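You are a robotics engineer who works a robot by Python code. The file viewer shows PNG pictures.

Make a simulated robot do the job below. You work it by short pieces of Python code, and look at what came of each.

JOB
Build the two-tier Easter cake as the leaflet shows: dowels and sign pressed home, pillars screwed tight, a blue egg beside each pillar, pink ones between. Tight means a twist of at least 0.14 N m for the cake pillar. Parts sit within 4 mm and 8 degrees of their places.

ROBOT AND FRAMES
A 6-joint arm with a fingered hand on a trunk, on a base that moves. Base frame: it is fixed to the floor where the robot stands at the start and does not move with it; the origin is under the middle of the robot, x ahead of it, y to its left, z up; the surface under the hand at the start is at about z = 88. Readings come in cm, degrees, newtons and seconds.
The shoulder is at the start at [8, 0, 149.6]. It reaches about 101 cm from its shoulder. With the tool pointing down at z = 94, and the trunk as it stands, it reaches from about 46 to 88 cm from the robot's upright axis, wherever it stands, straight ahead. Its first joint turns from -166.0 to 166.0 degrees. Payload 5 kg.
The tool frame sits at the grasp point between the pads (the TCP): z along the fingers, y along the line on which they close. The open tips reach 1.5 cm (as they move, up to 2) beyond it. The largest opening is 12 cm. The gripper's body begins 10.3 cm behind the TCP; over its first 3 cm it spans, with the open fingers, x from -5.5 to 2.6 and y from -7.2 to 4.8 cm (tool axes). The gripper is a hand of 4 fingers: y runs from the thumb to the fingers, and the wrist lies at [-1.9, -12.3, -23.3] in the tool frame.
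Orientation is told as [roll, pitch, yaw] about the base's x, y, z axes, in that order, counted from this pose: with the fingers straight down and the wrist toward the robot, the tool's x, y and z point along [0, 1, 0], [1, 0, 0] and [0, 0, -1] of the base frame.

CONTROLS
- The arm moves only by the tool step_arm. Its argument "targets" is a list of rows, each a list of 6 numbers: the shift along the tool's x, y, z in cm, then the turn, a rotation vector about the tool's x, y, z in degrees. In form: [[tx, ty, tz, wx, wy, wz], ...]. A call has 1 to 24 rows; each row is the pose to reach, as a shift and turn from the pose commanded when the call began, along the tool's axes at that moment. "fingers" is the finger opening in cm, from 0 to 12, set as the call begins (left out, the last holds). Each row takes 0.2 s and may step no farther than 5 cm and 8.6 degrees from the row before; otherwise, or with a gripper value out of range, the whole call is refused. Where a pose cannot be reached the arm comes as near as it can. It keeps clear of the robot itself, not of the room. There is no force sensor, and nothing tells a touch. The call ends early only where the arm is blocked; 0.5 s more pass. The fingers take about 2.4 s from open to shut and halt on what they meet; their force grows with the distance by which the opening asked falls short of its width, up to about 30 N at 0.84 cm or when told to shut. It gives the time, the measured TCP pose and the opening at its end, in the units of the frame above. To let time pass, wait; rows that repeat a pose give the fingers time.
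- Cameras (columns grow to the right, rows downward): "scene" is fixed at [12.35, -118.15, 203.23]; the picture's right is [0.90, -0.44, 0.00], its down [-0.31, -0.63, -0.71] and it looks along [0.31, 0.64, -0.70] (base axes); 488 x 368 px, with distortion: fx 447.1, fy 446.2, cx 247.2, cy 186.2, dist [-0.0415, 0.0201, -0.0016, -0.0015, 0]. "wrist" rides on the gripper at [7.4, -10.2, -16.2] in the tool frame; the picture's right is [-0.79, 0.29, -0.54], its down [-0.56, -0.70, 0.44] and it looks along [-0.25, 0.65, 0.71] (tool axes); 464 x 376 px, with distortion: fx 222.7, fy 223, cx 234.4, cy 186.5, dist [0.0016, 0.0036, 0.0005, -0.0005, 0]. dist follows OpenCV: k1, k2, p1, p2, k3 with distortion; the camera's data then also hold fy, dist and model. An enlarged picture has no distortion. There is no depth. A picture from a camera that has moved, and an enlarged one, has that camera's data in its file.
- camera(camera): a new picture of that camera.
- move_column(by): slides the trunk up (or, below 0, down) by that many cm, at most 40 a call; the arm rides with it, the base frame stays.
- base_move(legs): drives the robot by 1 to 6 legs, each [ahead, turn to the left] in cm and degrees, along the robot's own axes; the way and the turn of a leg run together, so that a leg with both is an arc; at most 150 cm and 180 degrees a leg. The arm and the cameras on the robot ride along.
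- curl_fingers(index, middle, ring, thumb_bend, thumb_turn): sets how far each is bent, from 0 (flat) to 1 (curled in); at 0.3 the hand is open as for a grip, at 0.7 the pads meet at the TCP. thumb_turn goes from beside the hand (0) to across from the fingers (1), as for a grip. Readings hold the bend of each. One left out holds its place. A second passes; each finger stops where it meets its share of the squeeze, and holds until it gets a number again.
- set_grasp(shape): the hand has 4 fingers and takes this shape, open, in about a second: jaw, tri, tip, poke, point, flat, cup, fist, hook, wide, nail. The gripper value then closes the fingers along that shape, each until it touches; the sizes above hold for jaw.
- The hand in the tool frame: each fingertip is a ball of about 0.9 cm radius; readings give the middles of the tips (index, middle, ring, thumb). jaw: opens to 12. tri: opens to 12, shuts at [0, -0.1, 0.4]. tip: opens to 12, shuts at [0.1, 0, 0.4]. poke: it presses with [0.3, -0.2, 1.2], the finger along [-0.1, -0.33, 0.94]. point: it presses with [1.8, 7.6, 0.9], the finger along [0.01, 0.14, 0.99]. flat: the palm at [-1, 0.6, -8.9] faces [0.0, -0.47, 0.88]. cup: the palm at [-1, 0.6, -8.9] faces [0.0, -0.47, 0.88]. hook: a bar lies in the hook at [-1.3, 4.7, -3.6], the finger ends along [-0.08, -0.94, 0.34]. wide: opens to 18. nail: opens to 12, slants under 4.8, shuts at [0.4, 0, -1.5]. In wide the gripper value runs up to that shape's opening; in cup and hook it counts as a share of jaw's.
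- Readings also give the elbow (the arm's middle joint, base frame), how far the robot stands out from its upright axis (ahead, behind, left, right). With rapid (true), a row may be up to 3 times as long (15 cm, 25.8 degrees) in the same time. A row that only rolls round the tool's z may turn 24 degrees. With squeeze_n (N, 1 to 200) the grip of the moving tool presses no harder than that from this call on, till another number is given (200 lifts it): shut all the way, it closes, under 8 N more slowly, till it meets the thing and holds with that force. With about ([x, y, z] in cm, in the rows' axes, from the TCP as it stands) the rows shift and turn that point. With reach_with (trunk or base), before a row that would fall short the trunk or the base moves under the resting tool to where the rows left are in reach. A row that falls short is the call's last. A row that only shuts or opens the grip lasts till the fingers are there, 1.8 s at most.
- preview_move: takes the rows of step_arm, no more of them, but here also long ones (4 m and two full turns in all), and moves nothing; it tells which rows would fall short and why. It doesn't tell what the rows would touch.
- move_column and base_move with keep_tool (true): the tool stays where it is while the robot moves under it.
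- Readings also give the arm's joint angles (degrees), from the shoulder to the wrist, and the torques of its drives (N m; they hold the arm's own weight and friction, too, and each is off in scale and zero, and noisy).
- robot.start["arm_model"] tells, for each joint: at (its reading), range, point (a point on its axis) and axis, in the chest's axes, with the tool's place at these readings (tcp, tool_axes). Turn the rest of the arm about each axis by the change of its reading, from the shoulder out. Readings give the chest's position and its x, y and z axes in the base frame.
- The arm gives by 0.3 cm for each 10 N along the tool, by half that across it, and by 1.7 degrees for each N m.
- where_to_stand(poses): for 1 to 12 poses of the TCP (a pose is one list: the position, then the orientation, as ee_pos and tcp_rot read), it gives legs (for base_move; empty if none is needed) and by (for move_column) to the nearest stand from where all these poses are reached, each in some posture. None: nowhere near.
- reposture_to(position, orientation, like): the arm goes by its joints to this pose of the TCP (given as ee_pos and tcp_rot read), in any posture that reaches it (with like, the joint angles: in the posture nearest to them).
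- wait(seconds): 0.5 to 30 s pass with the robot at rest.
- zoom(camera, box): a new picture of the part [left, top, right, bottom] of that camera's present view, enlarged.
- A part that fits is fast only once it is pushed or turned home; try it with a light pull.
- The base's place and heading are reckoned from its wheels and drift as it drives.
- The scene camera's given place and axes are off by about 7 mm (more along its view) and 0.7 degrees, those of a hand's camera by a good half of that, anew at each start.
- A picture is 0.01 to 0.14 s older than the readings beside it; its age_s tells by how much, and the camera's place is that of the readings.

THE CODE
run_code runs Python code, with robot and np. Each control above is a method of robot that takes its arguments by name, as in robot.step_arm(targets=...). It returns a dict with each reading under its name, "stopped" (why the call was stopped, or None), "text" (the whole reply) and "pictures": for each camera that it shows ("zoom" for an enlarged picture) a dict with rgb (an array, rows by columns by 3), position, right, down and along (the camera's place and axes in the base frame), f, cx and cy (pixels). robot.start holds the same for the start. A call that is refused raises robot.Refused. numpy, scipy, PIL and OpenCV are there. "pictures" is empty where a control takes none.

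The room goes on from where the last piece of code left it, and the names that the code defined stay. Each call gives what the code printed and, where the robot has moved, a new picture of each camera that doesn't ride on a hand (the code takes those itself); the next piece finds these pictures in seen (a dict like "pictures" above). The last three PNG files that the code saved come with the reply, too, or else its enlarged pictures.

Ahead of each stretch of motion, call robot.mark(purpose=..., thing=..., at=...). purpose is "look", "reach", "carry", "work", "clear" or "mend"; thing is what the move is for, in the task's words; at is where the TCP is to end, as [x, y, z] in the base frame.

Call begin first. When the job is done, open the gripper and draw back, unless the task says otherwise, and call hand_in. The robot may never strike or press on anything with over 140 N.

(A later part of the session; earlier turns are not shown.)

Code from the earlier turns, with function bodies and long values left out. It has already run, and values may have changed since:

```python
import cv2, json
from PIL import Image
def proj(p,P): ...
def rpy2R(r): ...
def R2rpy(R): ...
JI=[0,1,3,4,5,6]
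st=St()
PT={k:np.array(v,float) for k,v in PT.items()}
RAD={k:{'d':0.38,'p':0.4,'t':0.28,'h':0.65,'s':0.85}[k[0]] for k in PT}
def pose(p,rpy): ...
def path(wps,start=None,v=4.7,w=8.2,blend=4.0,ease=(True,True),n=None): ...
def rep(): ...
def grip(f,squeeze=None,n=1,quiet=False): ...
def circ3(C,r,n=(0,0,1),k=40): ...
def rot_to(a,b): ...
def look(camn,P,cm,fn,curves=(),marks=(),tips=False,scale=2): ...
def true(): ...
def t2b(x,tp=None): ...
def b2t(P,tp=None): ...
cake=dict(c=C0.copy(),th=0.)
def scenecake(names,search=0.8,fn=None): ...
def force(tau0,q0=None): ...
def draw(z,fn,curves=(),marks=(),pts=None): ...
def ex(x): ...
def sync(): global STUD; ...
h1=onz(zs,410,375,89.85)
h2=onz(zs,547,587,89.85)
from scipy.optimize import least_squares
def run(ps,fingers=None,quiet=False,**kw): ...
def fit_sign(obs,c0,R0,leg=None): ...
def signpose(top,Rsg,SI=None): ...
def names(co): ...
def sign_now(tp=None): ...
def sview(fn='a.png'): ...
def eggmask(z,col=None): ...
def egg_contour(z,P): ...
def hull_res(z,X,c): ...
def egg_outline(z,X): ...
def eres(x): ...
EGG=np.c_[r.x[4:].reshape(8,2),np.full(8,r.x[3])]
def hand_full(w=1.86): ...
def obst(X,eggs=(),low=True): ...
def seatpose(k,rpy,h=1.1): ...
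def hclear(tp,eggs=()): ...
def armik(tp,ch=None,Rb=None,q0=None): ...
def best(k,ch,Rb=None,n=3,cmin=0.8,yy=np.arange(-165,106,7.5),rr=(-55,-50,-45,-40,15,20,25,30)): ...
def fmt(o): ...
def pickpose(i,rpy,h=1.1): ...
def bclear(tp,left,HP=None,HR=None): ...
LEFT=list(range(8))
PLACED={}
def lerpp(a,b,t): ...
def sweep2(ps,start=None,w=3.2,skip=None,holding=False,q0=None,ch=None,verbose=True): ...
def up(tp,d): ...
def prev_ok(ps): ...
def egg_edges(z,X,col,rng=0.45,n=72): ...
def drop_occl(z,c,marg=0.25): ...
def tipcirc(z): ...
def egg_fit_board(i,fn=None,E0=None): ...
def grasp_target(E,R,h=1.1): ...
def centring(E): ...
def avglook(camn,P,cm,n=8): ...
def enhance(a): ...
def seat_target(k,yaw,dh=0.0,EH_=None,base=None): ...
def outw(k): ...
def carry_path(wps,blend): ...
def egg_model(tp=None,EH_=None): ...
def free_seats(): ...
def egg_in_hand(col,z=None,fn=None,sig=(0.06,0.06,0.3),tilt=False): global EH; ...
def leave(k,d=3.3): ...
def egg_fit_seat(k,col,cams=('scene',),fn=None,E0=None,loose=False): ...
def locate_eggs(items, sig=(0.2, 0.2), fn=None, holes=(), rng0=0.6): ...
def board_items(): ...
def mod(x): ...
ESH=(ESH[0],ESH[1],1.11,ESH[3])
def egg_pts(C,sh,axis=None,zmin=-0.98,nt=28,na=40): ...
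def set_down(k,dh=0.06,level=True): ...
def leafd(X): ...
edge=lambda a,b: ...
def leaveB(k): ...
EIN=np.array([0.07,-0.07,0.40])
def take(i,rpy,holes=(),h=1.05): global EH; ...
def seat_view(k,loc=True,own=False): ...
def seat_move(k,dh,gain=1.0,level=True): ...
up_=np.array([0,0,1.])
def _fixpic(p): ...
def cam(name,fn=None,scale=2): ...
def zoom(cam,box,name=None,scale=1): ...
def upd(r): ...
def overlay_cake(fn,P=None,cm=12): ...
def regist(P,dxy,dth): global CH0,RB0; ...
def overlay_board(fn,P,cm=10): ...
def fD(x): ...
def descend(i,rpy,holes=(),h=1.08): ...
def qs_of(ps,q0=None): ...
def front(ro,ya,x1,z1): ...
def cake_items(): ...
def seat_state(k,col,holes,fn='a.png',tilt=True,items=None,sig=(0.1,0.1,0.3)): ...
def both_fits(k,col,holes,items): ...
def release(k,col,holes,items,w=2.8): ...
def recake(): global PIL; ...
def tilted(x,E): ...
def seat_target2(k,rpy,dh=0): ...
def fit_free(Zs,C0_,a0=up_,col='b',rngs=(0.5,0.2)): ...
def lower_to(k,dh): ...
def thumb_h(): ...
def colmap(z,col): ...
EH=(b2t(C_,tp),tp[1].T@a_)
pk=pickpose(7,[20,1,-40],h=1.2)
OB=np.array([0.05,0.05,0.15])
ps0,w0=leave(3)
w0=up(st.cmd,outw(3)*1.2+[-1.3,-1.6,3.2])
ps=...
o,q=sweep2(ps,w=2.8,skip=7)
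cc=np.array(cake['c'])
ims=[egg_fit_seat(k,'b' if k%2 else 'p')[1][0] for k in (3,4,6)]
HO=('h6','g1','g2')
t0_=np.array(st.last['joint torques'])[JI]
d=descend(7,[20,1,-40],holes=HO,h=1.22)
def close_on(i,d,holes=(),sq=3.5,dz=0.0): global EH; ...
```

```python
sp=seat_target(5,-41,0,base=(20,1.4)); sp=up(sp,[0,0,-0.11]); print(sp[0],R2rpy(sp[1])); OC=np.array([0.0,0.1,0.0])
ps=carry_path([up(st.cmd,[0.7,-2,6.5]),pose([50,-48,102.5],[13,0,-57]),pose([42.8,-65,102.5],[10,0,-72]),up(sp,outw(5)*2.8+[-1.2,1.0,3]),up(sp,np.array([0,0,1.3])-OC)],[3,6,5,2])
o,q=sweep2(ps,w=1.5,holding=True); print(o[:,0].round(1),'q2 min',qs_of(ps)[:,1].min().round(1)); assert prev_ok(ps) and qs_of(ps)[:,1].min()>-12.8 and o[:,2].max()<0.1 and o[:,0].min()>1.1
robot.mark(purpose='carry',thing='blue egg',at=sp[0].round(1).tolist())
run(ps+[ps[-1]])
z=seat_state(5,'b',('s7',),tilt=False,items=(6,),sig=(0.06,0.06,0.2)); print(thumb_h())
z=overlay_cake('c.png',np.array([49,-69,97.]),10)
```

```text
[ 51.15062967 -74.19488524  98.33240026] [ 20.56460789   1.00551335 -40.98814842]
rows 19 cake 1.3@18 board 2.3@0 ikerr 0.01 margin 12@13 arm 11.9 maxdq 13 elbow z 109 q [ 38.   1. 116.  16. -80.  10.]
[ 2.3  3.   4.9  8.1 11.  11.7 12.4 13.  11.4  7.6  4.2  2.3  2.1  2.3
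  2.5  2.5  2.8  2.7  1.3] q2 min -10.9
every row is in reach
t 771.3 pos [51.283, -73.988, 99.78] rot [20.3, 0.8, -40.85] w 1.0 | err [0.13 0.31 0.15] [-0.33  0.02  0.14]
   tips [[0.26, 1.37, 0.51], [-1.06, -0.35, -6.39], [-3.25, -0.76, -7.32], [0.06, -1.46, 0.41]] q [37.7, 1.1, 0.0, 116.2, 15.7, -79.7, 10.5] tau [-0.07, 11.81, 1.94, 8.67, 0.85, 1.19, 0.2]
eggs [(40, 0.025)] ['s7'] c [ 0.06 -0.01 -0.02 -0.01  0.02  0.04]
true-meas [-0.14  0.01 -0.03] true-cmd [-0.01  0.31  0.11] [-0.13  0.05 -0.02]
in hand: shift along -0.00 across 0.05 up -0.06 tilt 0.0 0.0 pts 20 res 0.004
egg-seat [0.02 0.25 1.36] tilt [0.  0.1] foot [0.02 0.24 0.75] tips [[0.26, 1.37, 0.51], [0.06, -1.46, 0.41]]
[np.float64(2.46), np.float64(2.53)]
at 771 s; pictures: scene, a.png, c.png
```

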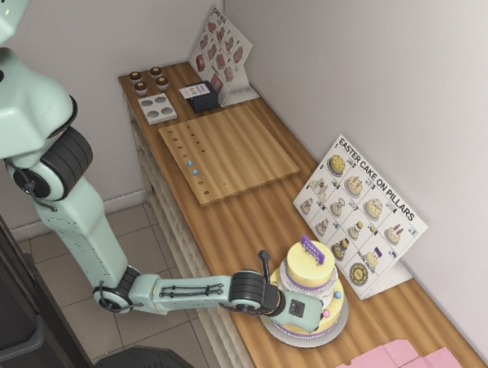

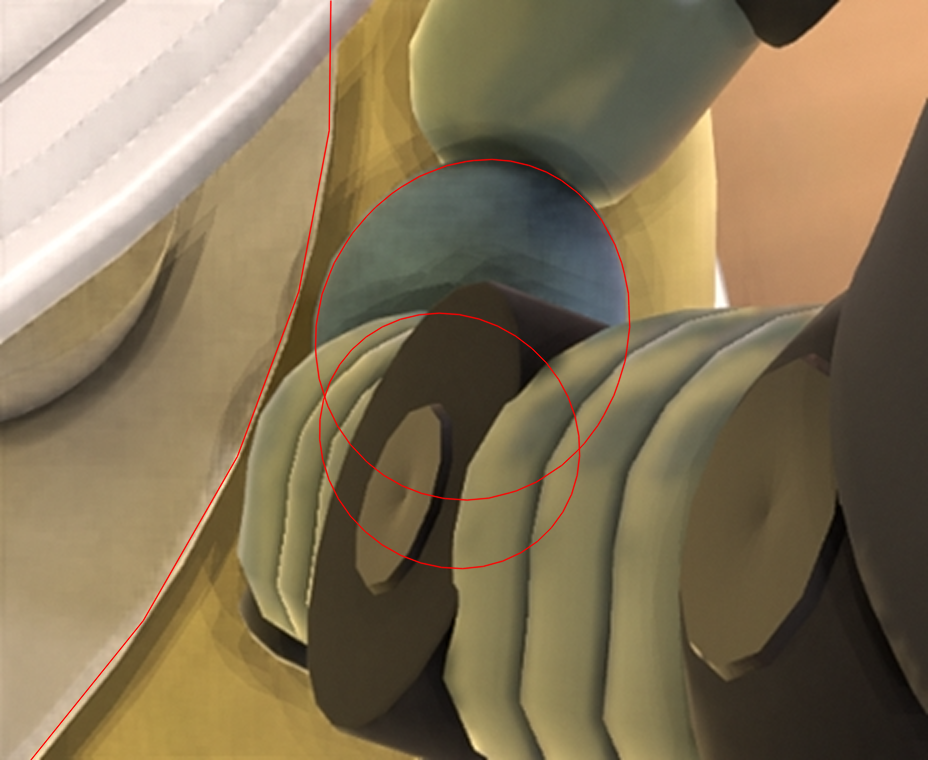

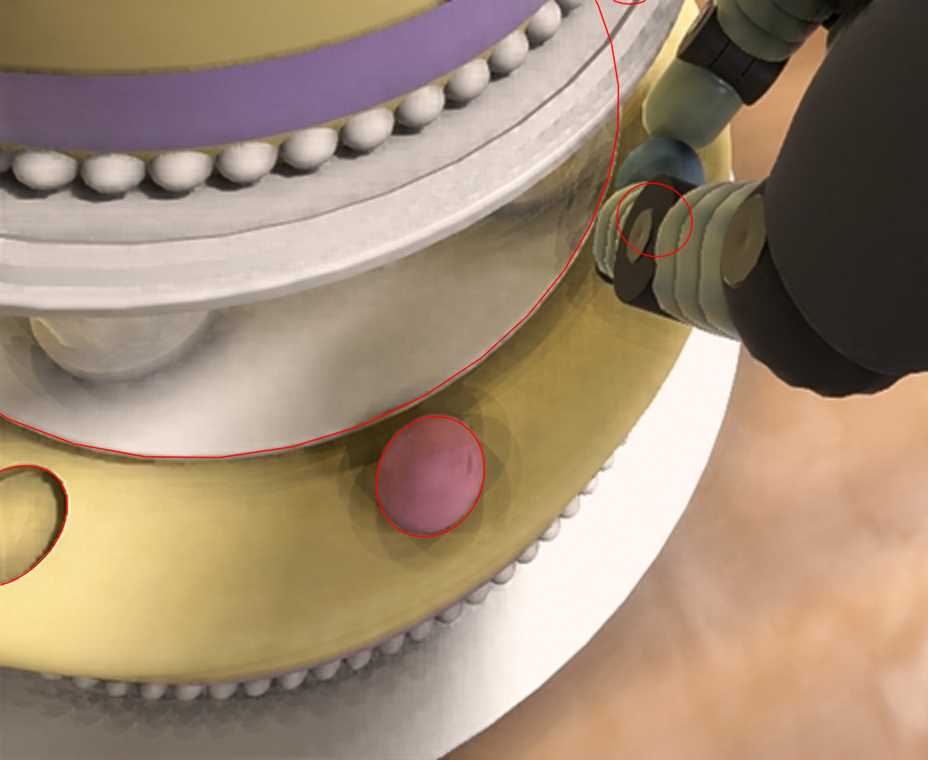

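```python
import inspect
robot.mark(purpose='carry',thing='blue egg',at=(st.cmd[0]+[0,-0.25,-1.25]).round(1).tolist())
tauA=np.array(st.last['joint torques'])[JI]
lower_to(5,0.38); print(force(tauA),thumb_h())
z=seat_state(5,'b',('s7',),tilt=True,items=(6,))
zz=look('scene',PT['s5']+[0,0,1],4,'b.png',tips=True)
```

```text
t 772.3 pos [50.999, -74.456, 98.81] rot [20.3, 0.8, -40.85] w 1.0 | err [-0.13  0.08  0.16] [-0.33  0.02  0.14]
   tips [[0.26, 1.37, 0.51], [-1.06, -0.35, -6.39], [-3.25, -0.76, -7.32], [0.06, -1.46, 0.41]] q [38.3, 0.8, 0.0, 114.7, 16.2, -78.0, 9.4] tau [-0.5, 12.36, 1.99, 9.66, 0.76, 1.21, 0.33]
[ 0.7 -0.1 -1.8] [np.float64(1.52), np.float64(1.59)]
eggs [(40, 0.026)] ['s7'] c [-0.06 -0.04 -0.07 -0.01  0.01  0.05]
true-meas [ 0.    0.12 -0.1 ] true-cmd [-0.13  0.2   0.06] [-0.17  0.05 -0.07]
in hand: shift along 0.00 across 0.02 up 0.01 tilt -0.6 -0.9 pts 24 res 0.005
egg-seat [-0.1  -0.1   0.34] tilt [-1.  -0.1] foot [-0.09 -0.1  -0.27] tips [[0.26, 1.37, 0.51], [0.06, -1.46, 0.41]]
at 772 s; pictures: scene, a.png, b.png
```

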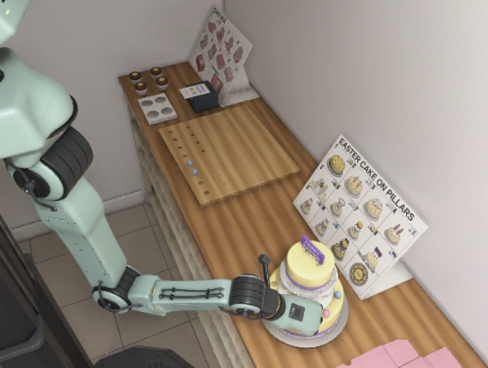

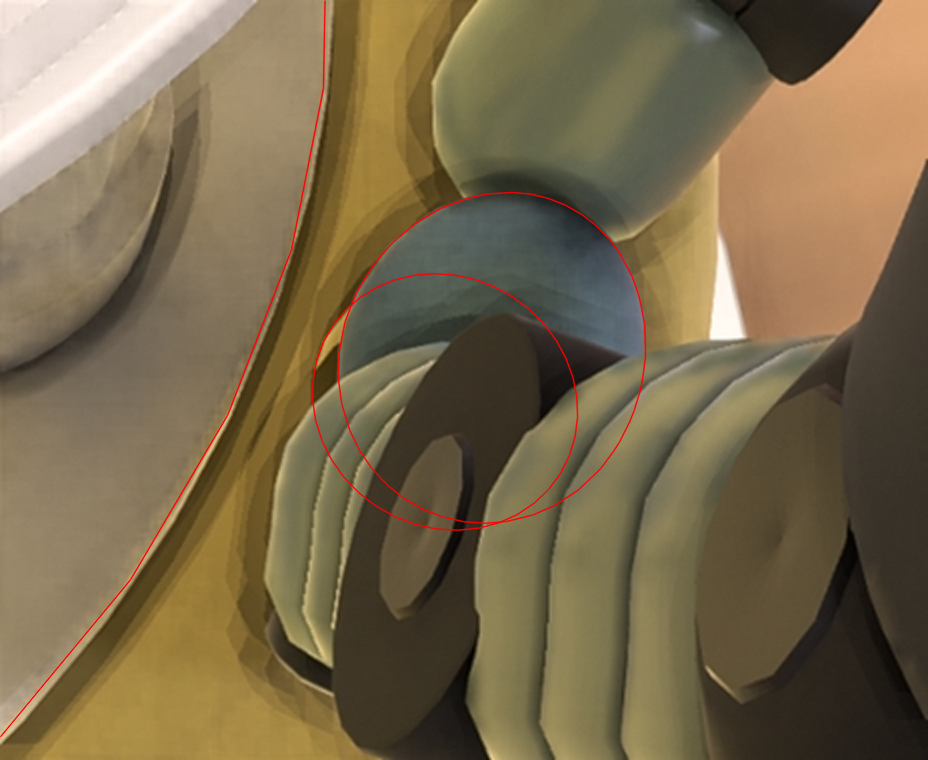

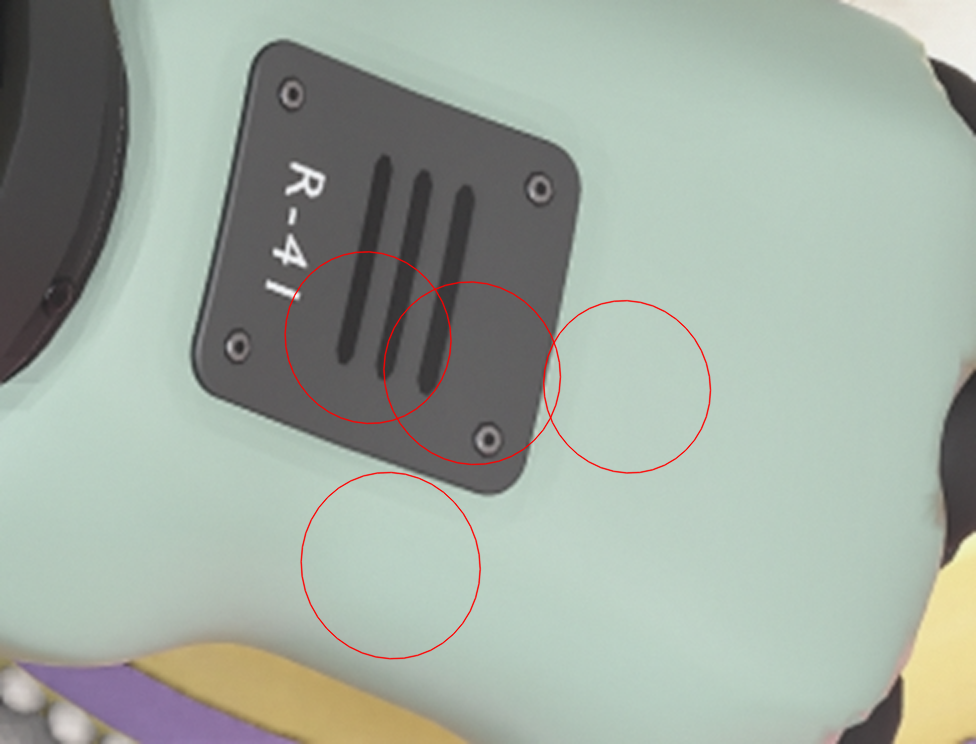

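```python
tauA=np.array(st.last['joint torques'])[JI]
lower_to(5,0.08); print(force(tauA),thumb_h())
z=seat_state(5,'b',('s7',),tilt=True,items=(6,))
```

```text
t 773.0 pos [51.239, -74.378, 98.45] rot [20.3, 0.8, -40.85] w 1.0 | err [0.01 0.06 0.05] [-0.33  0.02  0.14]
   tips [[0.26, 1.37, 0.51], [-1.06, -0.35, -6.39], [-3.25, -0.76, -7.32], [0.06, -1.46, 0.41]] q [38.1, 0.8, 0.0, 114.3, 16.1, -77.6, 9.5] tau [-0.72, 12.19, 1.73, 8.54, 0.72, 1.13, 0.04]
[-0.6  0.3  2.5] [np.float64(1.16), np.float64(1.23)]
eggs [(40, 0.021)] ['s7'] c [-0.08  0.05 -0.07 -0.02  0.01  0.04]
true-meas [-0.1   0.07  0.08] true-cmd [-0.09  0.13  0.14] [-0.24  0.11 -0.13]
in hand: shift along -0.00 across -0.00 up 0.01 tilt -0.2 -1.4 pts 22 res 0.004
egg-seat [ 0.03 -0.08  0.17] tilt [-2.  -0.9] foot [ 0.06 -0.06 -0.44] tips [[0.26, 1.37, 0.51], [0.06, -1.46, 0.41]]
at 773 s; pictures: scene, a.png
```

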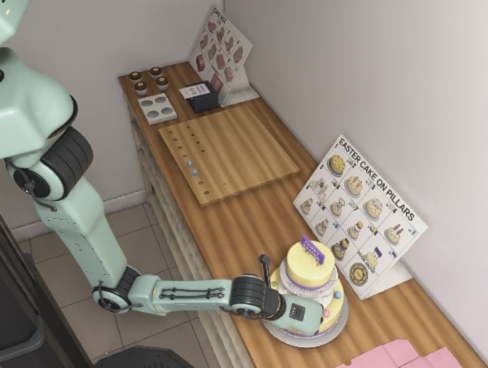

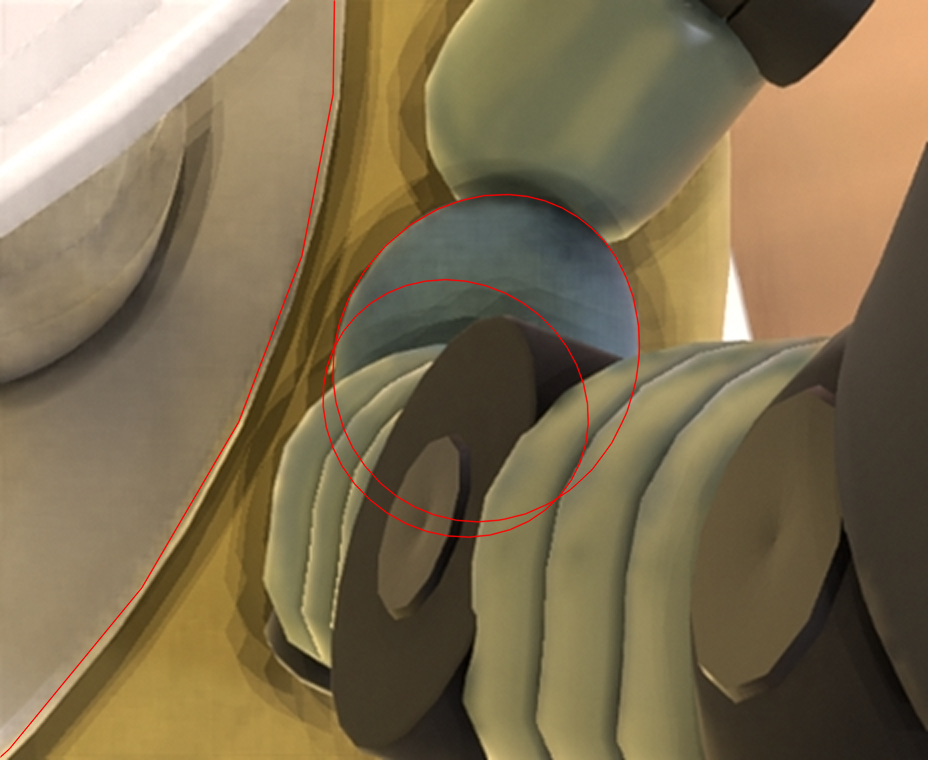

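```python
release(5,'b',('s7',),(6,),w=2.7)
print(fit_free.__doc__); 
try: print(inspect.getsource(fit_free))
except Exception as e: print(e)
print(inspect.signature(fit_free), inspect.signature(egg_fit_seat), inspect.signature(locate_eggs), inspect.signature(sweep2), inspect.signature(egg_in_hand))
```

```text
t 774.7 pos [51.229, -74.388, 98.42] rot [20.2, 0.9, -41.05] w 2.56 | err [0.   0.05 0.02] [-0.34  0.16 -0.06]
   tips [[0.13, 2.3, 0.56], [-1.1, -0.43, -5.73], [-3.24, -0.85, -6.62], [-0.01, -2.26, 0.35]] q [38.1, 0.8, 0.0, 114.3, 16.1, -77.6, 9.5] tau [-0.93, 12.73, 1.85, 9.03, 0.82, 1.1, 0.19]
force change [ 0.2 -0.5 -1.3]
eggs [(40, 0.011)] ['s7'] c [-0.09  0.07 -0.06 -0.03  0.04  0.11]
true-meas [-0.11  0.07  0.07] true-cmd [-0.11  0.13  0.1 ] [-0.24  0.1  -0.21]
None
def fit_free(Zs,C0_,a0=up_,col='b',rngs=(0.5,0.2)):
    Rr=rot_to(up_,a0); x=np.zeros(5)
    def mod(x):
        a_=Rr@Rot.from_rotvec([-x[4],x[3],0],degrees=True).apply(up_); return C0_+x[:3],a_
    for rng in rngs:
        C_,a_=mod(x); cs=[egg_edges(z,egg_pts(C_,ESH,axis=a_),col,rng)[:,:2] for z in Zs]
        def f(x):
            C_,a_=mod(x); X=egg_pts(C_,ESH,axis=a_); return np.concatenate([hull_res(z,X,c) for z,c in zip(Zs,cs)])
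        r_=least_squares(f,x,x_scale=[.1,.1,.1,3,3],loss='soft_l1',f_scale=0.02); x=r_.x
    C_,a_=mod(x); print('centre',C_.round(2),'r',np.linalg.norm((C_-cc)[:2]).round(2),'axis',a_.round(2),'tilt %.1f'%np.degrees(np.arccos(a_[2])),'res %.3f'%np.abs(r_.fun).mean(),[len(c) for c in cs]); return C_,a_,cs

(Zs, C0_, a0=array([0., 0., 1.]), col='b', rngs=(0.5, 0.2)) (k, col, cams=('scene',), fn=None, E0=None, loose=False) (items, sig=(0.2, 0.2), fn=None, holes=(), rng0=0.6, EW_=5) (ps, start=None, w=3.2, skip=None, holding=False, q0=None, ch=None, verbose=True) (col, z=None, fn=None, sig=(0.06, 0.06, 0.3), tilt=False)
at 775 s; pictures: scene, b.png
```

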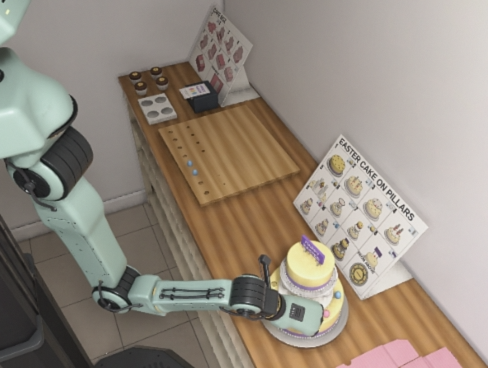

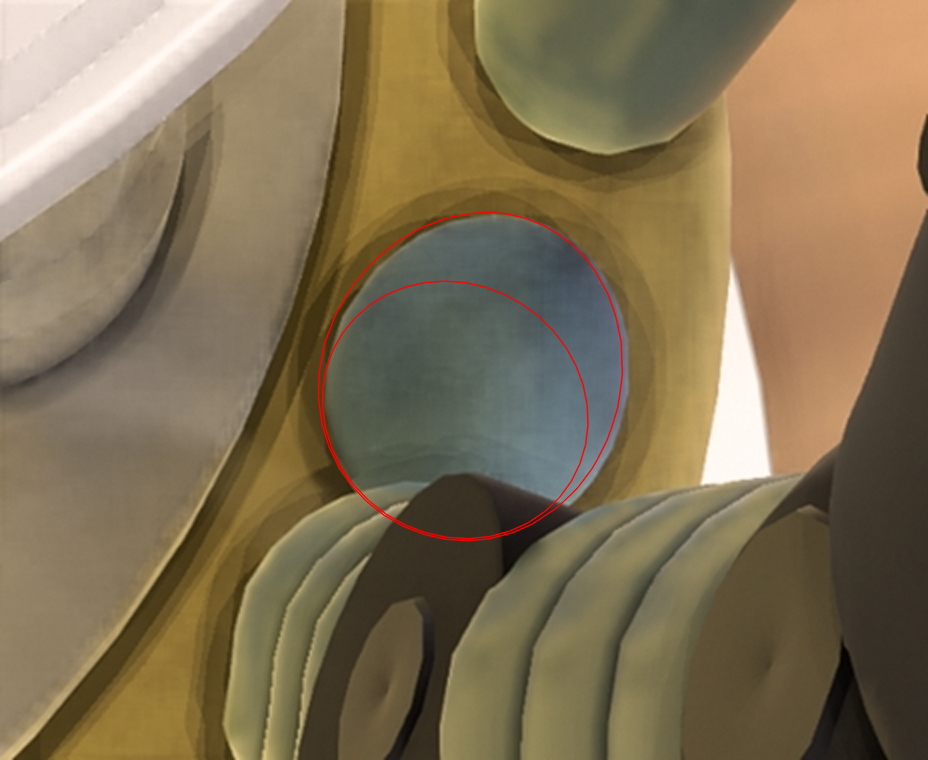

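```python
x,ims=egg_fit_seat(3,'b',fn='a.png')
print(x)
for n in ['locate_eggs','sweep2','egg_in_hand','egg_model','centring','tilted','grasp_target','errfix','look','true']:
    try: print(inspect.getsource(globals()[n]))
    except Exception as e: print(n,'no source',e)
print(EIN,EH,PLACED,{k:PT[k].round(2) for k in PT if k[0]=='s'})
```

```text
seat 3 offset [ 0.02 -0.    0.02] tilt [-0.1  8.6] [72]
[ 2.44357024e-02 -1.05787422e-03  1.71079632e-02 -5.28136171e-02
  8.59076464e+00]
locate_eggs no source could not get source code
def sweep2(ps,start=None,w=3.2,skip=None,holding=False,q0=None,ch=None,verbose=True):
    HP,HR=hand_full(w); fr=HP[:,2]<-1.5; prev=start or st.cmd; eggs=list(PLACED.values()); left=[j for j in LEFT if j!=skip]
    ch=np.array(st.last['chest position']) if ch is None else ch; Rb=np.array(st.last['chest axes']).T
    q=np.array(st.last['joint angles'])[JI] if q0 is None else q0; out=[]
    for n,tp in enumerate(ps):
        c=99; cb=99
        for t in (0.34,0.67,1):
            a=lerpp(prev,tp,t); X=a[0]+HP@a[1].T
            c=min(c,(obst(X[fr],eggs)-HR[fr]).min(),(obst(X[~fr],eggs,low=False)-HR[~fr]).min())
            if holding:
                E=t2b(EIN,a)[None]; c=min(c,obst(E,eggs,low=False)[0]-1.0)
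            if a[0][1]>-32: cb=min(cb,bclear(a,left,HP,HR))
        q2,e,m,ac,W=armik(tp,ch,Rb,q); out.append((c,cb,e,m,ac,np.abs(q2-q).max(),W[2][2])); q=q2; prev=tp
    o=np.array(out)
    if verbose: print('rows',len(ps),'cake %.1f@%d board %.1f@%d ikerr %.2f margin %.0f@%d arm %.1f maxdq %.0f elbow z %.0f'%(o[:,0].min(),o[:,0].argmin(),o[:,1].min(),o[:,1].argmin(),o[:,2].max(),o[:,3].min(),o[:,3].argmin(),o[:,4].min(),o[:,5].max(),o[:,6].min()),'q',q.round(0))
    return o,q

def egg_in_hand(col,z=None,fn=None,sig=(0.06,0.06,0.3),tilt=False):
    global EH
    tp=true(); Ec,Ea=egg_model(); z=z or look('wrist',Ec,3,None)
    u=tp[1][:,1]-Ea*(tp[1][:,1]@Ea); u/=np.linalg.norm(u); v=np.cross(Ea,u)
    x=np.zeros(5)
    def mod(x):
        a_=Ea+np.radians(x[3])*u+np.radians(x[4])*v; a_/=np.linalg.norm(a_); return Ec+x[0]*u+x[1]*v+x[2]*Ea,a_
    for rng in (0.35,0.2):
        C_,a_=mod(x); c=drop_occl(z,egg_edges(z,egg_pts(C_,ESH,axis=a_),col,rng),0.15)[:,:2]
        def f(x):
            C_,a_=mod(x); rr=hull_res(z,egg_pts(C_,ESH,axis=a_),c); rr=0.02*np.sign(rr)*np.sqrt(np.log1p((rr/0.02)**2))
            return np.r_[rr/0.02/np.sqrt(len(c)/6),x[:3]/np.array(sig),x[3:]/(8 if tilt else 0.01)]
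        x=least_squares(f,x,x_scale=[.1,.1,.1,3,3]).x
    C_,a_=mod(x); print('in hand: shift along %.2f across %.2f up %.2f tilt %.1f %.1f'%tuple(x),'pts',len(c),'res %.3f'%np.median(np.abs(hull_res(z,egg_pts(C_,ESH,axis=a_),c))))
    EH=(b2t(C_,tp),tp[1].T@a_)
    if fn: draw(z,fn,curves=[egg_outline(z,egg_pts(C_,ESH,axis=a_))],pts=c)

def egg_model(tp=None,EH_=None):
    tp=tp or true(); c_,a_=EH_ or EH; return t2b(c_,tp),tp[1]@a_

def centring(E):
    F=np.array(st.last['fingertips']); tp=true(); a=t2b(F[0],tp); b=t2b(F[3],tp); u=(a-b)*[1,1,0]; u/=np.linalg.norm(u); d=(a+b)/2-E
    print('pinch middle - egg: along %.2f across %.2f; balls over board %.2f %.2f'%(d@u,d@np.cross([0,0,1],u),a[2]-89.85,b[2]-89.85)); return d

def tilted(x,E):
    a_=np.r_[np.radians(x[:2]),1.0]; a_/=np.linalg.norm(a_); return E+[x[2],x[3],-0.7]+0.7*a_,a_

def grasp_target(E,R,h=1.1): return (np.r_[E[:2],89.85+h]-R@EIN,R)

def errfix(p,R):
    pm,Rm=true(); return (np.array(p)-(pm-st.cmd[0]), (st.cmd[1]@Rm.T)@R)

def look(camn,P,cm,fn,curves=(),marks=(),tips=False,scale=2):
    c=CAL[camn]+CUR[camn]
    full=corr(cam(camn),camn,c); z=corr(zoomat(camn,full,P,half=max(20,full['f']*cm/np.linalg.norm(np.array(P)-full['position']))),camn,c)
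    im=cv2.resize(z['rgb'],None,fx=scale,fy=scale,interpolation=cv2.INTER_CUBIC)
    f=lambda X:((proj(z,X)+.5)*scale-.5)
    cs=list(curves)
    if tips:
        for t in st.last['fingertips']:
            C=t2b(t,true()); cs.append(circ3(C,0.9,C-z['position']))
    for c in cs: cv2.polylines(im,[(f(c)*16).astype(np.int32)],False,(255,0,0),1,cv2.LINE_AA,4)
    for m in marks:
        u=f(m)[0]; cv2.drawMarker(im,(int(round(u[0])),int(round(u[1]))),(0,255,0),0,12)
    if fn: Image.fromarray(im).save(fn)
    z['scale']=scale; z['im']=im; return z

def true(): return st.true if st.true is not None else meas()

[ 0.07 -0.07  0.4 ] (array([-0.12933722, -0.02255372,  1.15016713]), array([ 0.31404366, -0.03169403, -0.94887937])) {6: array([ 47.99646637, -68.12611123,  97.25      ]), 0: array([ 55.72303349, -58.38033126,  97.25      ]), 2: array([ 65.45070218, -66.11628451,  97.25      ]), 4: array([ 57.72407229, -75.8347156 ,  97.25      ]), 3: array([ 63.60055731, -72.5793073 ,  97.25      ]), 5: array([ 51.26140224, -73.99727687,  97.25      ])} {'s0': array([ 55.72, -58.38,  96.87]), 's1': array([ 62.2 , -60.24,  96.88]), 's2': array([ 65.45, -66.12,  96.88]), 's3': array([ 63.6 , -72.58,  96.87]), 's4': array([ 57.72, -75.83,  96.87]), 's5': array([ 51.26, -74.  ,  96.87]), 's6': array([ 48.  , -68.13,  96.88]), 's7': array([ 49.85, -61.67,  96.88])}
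at 775 s; pictures: a.png
```

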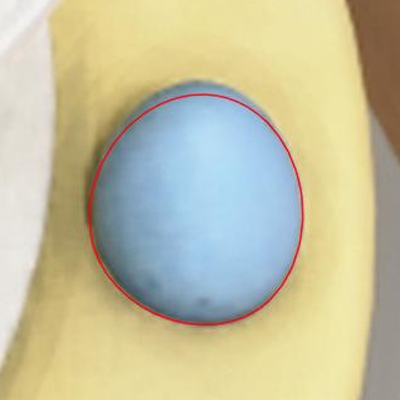

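```python
E3=PT['s3']*[1,1,0]+[0.02,0,97.26]; A3=np.array([0,np.sin(np.radians(8.6)),np.cos(np.radians(8.6))])
Rl=rot_to(up_,A3)
sv=PLACED.pop(3); sv5=PLACED.pop(5)
for rpy in ([20.5,0,48],[22,0,48],[24,0,50],[26,0,50],[18,0,48]):
    R2=rpy2R(rpy); R1=Rl@R2
    t1=(E3+0.92*A3-R1@EIN,R1); t2=(E3+0.92*up_-R2@EIN,R2)
    print(rpy,t1[0].round(2),t2[0].round(2),[round(t2b(f,t1)[2]-96.88,2) for f in ([0.26,1.37,0.51],[0.06,-1.46,0.41],[0.13,2.3,0.56],[0,-2.26,0.35])])
    sweep2([t1],start=up(t1,[0,0,2]),w=2.7); sweep2([t2],start=up(t2,[0,0,2]),w=2.7)
PLACED[3]=sv; PLACED[5]=sv5
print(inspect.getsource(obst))
```

```text
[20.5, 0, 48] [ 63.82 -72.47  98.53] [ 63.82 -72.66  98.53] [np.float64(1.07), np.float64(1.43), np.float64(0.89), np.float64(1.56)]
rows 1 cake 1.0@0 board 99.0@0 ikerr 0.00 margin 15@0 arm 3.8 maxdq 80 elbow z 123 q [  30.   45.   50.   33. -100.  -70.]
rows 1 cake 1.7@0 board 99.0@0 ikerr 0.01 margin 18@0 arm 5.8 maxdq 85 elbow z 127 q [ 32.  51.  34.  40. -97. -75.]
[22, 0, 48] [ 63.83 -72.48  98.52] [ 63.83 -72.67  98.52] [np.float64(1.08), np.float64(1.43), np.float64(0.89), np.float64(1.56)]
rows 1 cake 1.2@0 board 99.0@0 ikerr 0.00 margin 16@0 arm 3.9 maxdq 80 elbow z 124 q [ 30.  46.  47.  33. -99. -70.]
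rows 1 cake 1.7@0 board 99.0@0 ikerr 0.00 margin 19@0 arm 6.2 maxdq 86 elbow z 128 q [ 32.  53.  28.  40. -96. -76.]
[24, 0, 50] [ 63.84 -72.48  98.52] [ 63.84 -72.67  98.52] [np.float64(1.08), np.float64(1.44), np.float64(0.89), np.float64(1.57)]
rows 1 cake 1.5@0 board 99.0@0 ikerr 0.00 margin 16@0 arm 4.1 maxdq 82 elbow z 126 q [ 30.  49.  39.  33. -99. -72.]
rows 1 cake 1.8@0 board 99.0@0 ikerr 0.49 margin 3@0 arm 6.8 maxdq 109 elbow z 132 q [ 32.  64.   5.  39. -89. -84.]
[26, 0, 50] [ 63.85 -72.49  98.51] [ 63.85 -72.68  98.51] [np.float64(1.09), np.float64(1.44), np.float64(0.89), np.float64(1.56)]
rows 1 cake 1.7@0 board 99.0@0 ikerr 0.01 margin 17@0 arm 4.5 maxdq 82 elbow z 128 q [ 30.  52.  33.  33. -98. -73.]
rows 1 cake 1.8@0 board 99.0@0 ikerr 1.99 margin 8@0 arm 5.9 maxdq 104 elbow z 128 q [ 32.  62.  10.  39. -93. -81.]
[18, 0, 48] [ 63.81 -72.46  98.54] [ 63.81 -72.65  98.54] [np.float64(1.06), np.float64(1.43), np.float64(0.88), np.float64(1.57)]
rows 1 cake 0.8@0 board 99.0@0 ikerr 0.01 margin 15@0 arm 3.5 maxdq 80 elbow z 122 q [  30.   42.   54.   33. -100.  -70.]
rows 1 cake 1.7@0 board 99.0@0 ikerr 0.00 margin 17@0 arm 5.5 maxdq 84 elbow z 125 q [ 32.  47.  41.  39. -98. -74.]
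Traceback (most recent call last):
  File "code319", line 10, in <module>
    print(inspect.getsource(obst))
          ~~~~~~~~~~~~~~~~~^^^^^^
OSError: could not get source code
at 775 s; pictures: none, as the robot has not moved
```

```python
R2=rpy2R([21,0,48]); A3u=np.array([0,np.sin(np.radians(8.0)),np.cos(np.radians(8.0))]); Rl=rot_to(up_,A3u); R1=Rl@R2
t1=(E3+0.97*A3-R1@EIN,R1); t2=(E3+0.97*up_-R2@EIN,R2)
p0,w1=leave(5)
hov=up(t1,[0,0,2.0])
for via in ([pose([59,-79.5,102.3],[20,-2,12])],[pose([58.5,-79.3,102.0],[20,-2,8]),up(t1,[0.9,-0.9,3.0])]):
    ps=p0+path([w1]+via+[hov],start=p0[-1],ease=(False,True),blend=[2.5,4,1.0][:len(via)+1])
    o,q=sweep2(ps,w=2.7); print(o[:,0].round(1),prev_ok(ps))
```

```text
rows 15 cake 0.1@0 board 99.0@0 ikerr 0.01 margin 13@14 arm 4.6 maxdq 7 elbow z 109 q [  30.   45.   51.   34. -102.  -68.]
every row is in reach
[0.1 0.2 1.1 2.8 2.8 2.9 2.7 2.7 2.8 2.4 1.9 1.3 0.7 0.5 0.7] True
rows 15 cake 0.1@0 board 99.0@0 ikerr 0.01 margin 13@14 arm 4.6 maxdq 8 elbow z 109 q [  30.   45.   51.   34. -102.  -68.]
every row is in reach
[0.1 0.2 1.1 2.8 2.7 2.7 2.5 2.5 2.5 2.2 2.  1.6 1.4 1.4 0.9] True
at 775 s; pictures: scene
```

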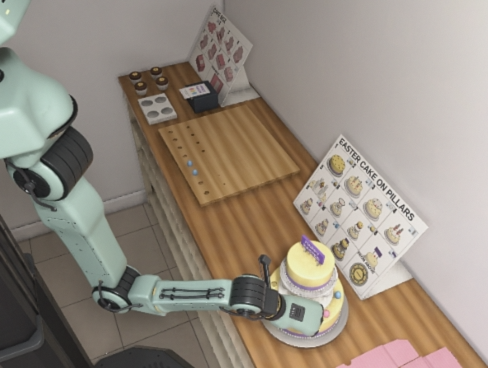

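```python
robot.mark(purpose='mend',thing='leaning blue egg',at=t1[0].round(1).tolist())
run(ps+[ps[-1]])
print(list(PLACED))
locate_eggs([it for it,kk in zip(cake_items(),PLACED) if kk in (4,2)],holes=(),rng0=0.6,sig=(0.25,0.15),fn='b.png')
z=look('wrist',E3+[0,0,0.8],4,None); draw(z,'a.png',curves=[egg_outline(z,egg_pts(E3,ESH,axis=A3,zmin=-0.37)),circ3(PT['s3'],0.86,up_),circ3(np.r_[cc[:2],97.3],7.55,up_),circ3(np.r_[cc[:2],96.88],10.5,up_)]+tipcirc(z))
print(egg_fit_seat(5,'b',fn='c.png')[0])
```

```text
t 778.2 pos [63.676, -72.315, 100.68] rot [15.5, 5.8, 47.65] w 2.56 | err [-0.15  0.16  0.1 ] [ 0.02 -0.19 -0.06]
   tips [[0.13, 2.3, 0.56], [-1.1, -0.54, -5.52], [-3.24, -0.85, -6.62], [-0.01, -2.26, 0.35]] q [30.1, 44.4, 0.0, 52.9, 34.4, -103.0, -67.9] tau [-0.37, 27.23, 1.66, 8.26, 1.5, -0.3, 0.26]
[6, 0, 2, 4, 3, 5]
eggs [(40, 0.004)] [] c [-0.15 -0.16  0.09  0.02 -0.01  0.01]
true-meas [-0.06  0.21 -0.06] true-cmd [-0.21  0.37  0.04] [ 0.11 -0.2  -0.1 ]
seat 5 offset [ 0.02 -0.04 -0.02] tilt [ 1.6 -0.2] [72]
[ 0.02409346 -0.04465797 -0.01519442  1.58982825 -0.22406419]
at 778 s; pictures: scene, b.png, a.png, c.png
```

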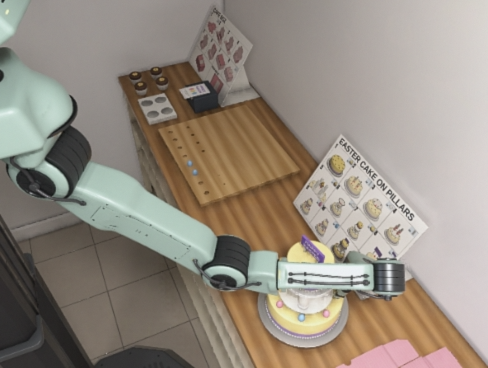

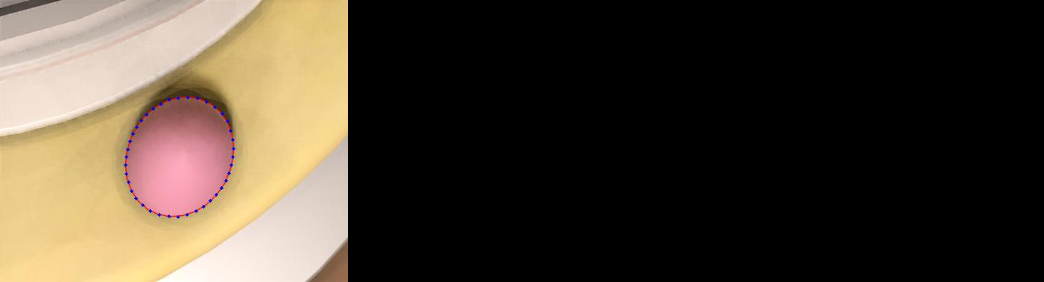

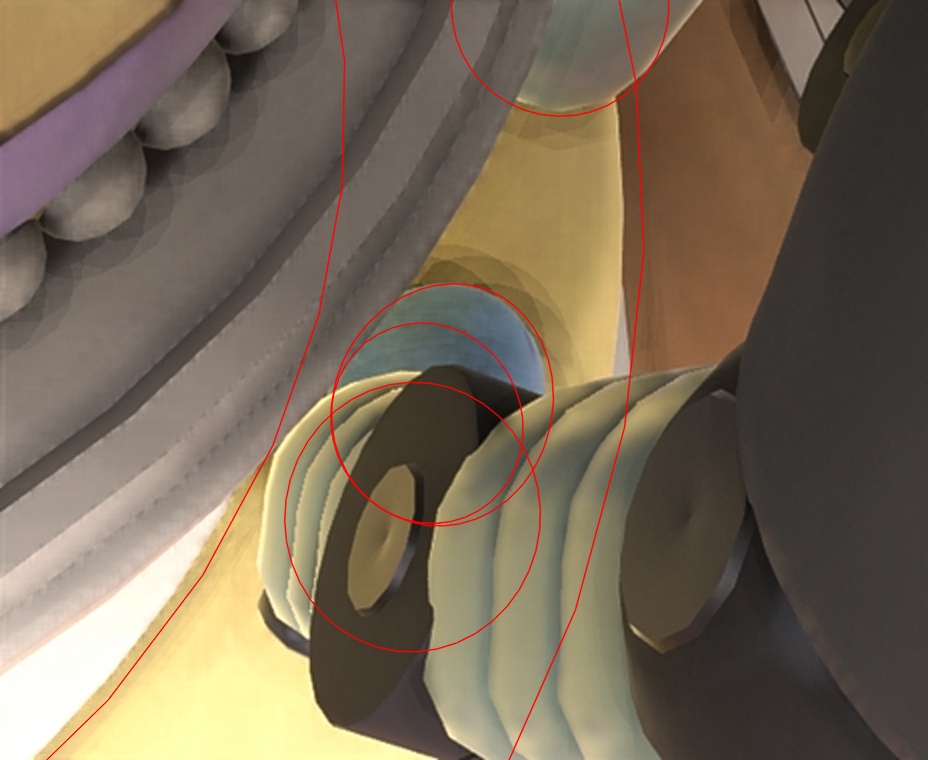

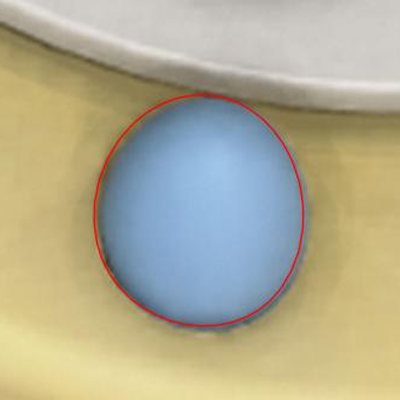

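```python
tauA=np.array(st.last['joint torques'])[JI]
tg=(t1[0]+np.array([0.21,-0.37,0])*0.7+[-0.05,0.04,0.03],t1[1])
ps=path([up(tg,[0,0,1.3]),tg],v=1.0,blend=0.4); run(ps+[tg],fingers=2.35); print(force(tauA))
locate_eggs([it for it,kk in zip(cake_items(),PLACED) if kk in (4,)],holes=(),rng0=0.6,sig=(0.25,0.15),fn='b.png')
print(thumb_h(), (t2b(EIN,true())-(E3+0.97*A3)).round(2))
z=look('wrist',E3+[0,0,0.5],3,None); draw(z,'a.png',curves=[egg_outline(z,egg_pts(E3,ESH,axis=A3,zmin=-0.37)),circ3(PT['s3'],0.86,up_),circ3(np.r_[cc[:2],97.3],7.55,up_),circ3(np.r_[cc[:2],96.88],10.5,up_)]+tipcirc(z))
zz=look('scene',E3+[0,0,1],4,'c.png',tips=True)
```

```text
t 779.3 pos [63.753, -72.666, 98.64] rot [15.6, 5.7, 47.65] w 2.05 | err [-0.17  0.03  0.03] [ 0.16 -0.18 -0.07]
   tips [[0.14, 2.11, 0.51], [-1.08, -0.47, -5.63], [-3.24, -0.85, -6.62], [-0.01, -2.18, 0.46]] q [30.3, 45.2, 0.0, 47.9, 34.0, -99.7, -70.4] tau [-0.3, 27.46, 2.09, 8.38, 1.29, -0.37, 0.23]
[ 0.4  0.6 -0.1]
eggs [(40, 0.003)] [] c [-0.13 -0.07  0.03  0.01 -0.01  0.01]
true-meas [-0.01  0.21 -0.14] true-cmd [-0.17  0.24 -0.1 ] [ 0.2   0.02 -0.12]
[np.float64(0.96), np.float64(1.4)] [-0.08  0.02 -0.07]
at 779 s; pictures: scene, b.png, a.png, c.png
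```

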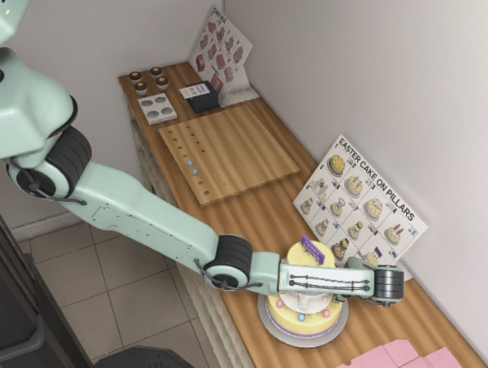

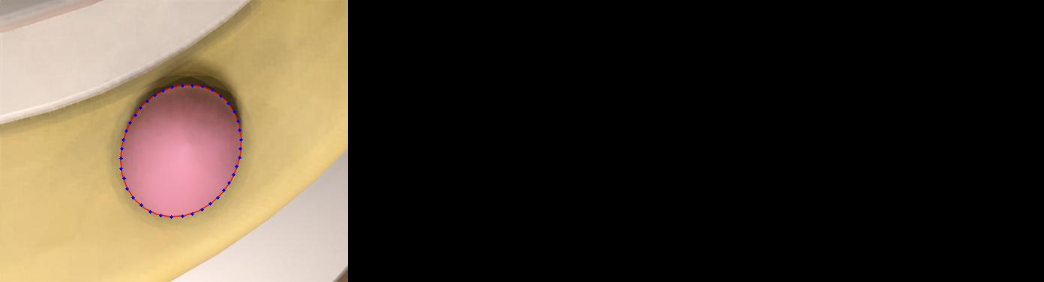

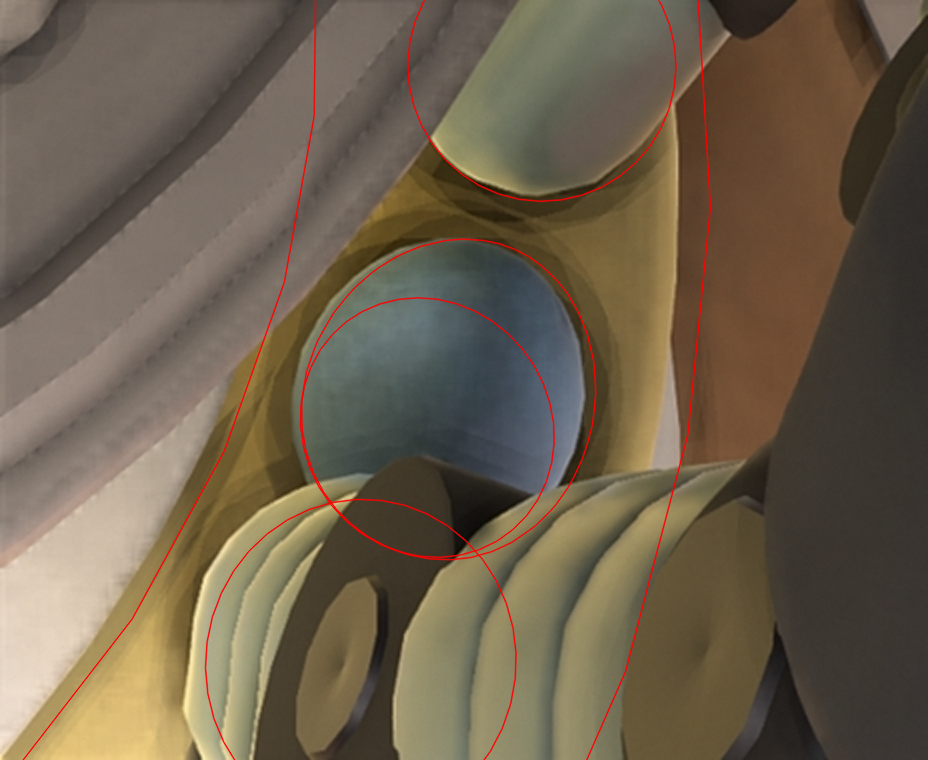

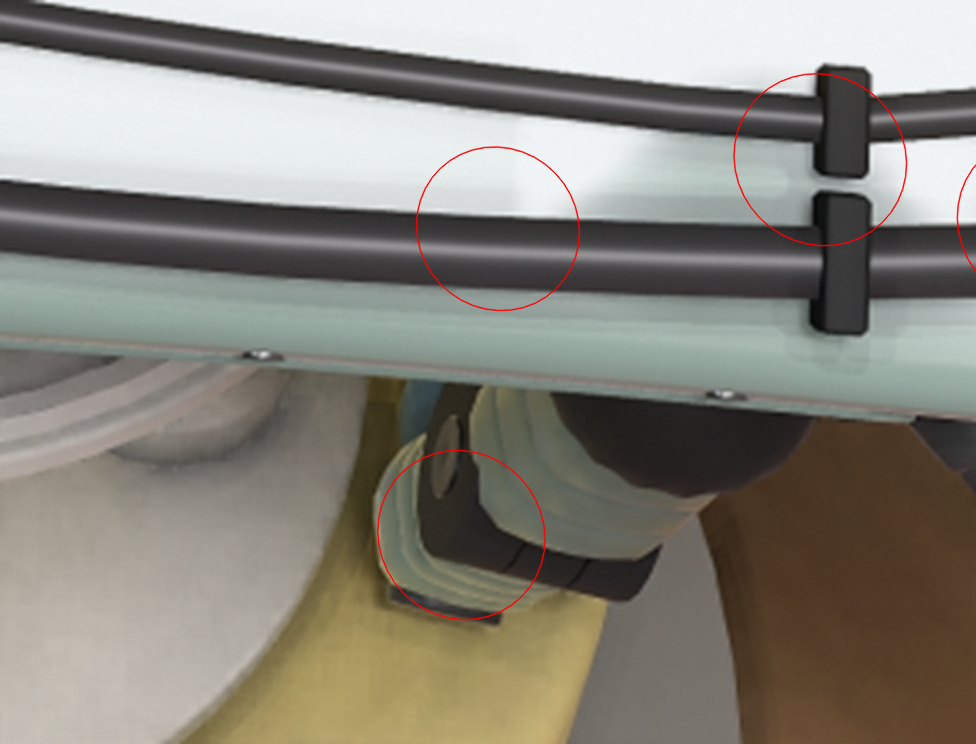

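```python
z=look('wrist',E3+[0,0,0.5],3,None)
c=drop_occl(z,egg_edges(z,egg_pts(E3,ESH,axis=A3,zmin=-0.37),'b',0.3,n=100),0.1)[:,:2]
def f(x):
    rr=hull_res(z,egg_pts(E3+[x[0],x[1],0],ESH,axis=A3),c); return np.r_[rr/0.02/np.sqrt(len(c)/6),x/0.2]
OFF=least_squares(f,np.zeros(2),loss='soft_l1').x; print('egg offset vs model',OFF.round(2),len(c))
E3b=E3+np.r_[OFF,0]; print('pinch-egg',(t2b(EIN,true())-(E3b+0.97*A3)).round(2))
tauA=np.array(st.last['joint torques'])[JI]
grip(0.8,3.5,n=4); print(force(tauA))
locate_eggs([it for it,kk in zip(cake_items(),PLACED) if kk in (4,)],holes=(),rng0=0.6,sig=(0.25,0.15))
tp=true(); EH=(b2t(E3b,tp),tp[1].T@A3); print(EH)
egg_in_hand('b',fn='a.png',sig=(0.05,0.05,0.03),tilt=True); Ec,Ea=egg_model(); print((Ec-E3b).round(2),np.degrees(Ea[:2]).round(1),thumb_h())
```

```text
egg offset vs model [-0.06  0.03] 41
pinch-egg [-0.01 -0.01 -0.07]
t 780.7 pos [63.753, -72.656, 98.64] rot [15.6, 5.7, 47.55] w 0.94 | err [-0.17  0.04  0.03] [ 0.16 -0.18 -0.17]
   tips [[0.2, 1.3, 0.58], [-1.04, -0.46, -6.26], [-3.3, -0.69, -7.35], [-0.07, -1.48, 0.42]] q [30.3, 45.1, 0.0, 48.0, 34.0, -99.7, -70.3] tau [-0.46, 27.25, 2.0, 7.71, 1.45, -0.33, 0.24]
[-0.2 -0.7  0.6]
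eggs [(40, 0.003)] [] c [-0.12 -0.07  0.03  0.01 -0.01  0.01]
true-meas [-0.01  0.2  -0.13] true-cmd [-0.17  0.24 -0.1 ] [ 0.17 -0.02 -0.14]
(array([-0.26900827, -0.06770425,  1.23389566]), array([ 0.3668332 ,  0.00993396, -0.93023369]))
in hand: shift along -0.02 across 0.01 up -0.00 tilt -4.9 0.7 pts 12 res 0.007
[-0.02 -0.   -0.  ] [-3.7  5.4] [np.float64(0.99), np.float64(1.36)]
at 781 s; pictures: scene, a.png
```

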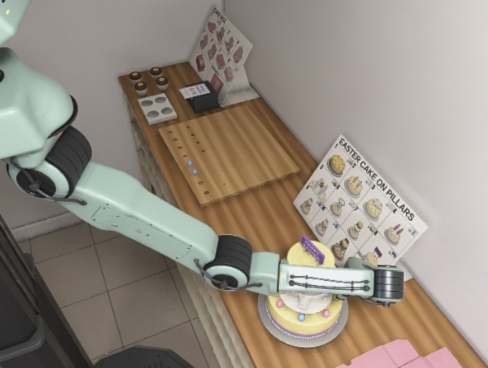

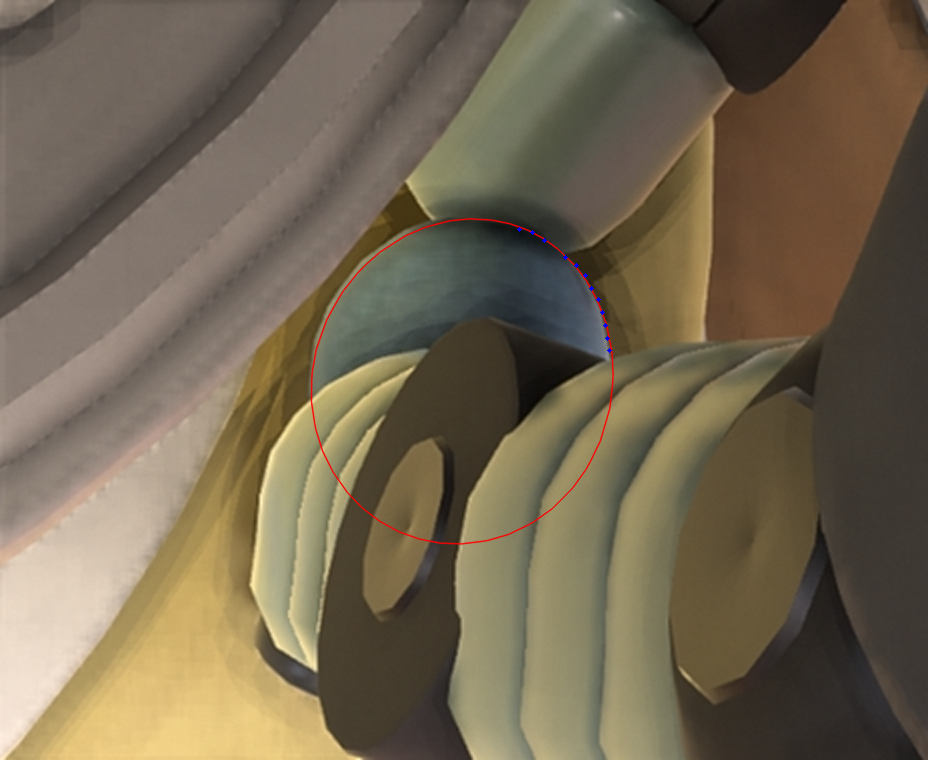

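```python
from scipy.ndimage import map_coordinates, gaussian_filter
def edges2(z,X,rng=0.2,n=90,col='b',thr=0.03):
    U=proj(z,X); hull=cv2.convexHull(U.astype(np.float32))[:,0]; hull=np.r_[hull,hull[:1]]
    s=np.r_[0,np.cumsum(np.linalg.norm(np.diff(hull,axis=0),axis=1))]; t=np.linspace(0,s[-1],n,endpoint=False)
    P=np.c_[np.interp(t,s,hull[:,0]),np.interp(t,s,hull[:,1])]; T=np.roll(P,-1,0)-np.roll(P,1,0); N=np.c_[T[:,1],-T[:,0]]; N/=np.linalg.norm(N,axis=1)[:,None]
    if ((P-P.mean(0))*N).sum()<0: N=-N
    im=gaussian_filter(z['rgb'].astype(float),(1,1,0)); F=im[...,2]/(im.sum(2)+10)
    px=z['f']/np.linalg.norm(X.mean(0)-z['position']); d=np.arange(-rng*px,rng*px,0.25); out=[]
    for p,nn in zip(P,N):
        Q=p+d[:,None]*nn; v=map_coordinates(F,[Q[:,1],Q[:,0]],order=1); g=-(v[16:]-v[:-16]); j=g.argmax()
        if g[j]>thr and 0<j<len(g)-1: out.append(np.r_[Q[j+8],g[j]])
    return np.array(out)
z=look('wrist',E3+[0,0,0.5],3,None)
c=drop_occl(z,edges2(z,egg_pts(E3b,ESH,axis=A3)),0.1)[:,:2]
u=tp[1][:,1]*[1,1,0]; u/=np.linalg.norm(u); v=np.cross(up_,u)
for sg in (0.01,0.05):
    def mod(x):
        a_=A3+np.radians(x[3])*u+np.radians(x[4])*v; a_/=np.linalg.norm(a_); return E3b+x[0]*u+x[1]*v+x[2]*up_,a_
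    def f(x):
        C_,a_=mod(x); rr=hull_res(z,egg_pts(C_,ESH,axis=a_),c); rr=0.02*np.sign(rr)*np.sqrt(np.log1p((rr/0.02)**2))
        return np.r_[rr/0.02/np.sqrt(len(c)/10),x[:3]/sg,x[3:]/8]
    x=least_squares(f,np.zeros(5),x_scale=[.1,.1,.1,3,3]).x; C_,a_=mod(x); print(sg,x.round(2),np.degrees(a_[:2]).round(1),len(c))
draw(z,'a.png',curves=[egg_outline(z,egg_pts(C_,ESH,axis=a_))],pts=c)
```

```text
0.01 [-0.    0.01 -0.   -4.29  5.98] [-7.2  9.3] 39
0.05 [ 0.    0.04 -0.   -5.09  0.04] [-3.5  4.9] 39
at 781 s; pictures: a.png
```

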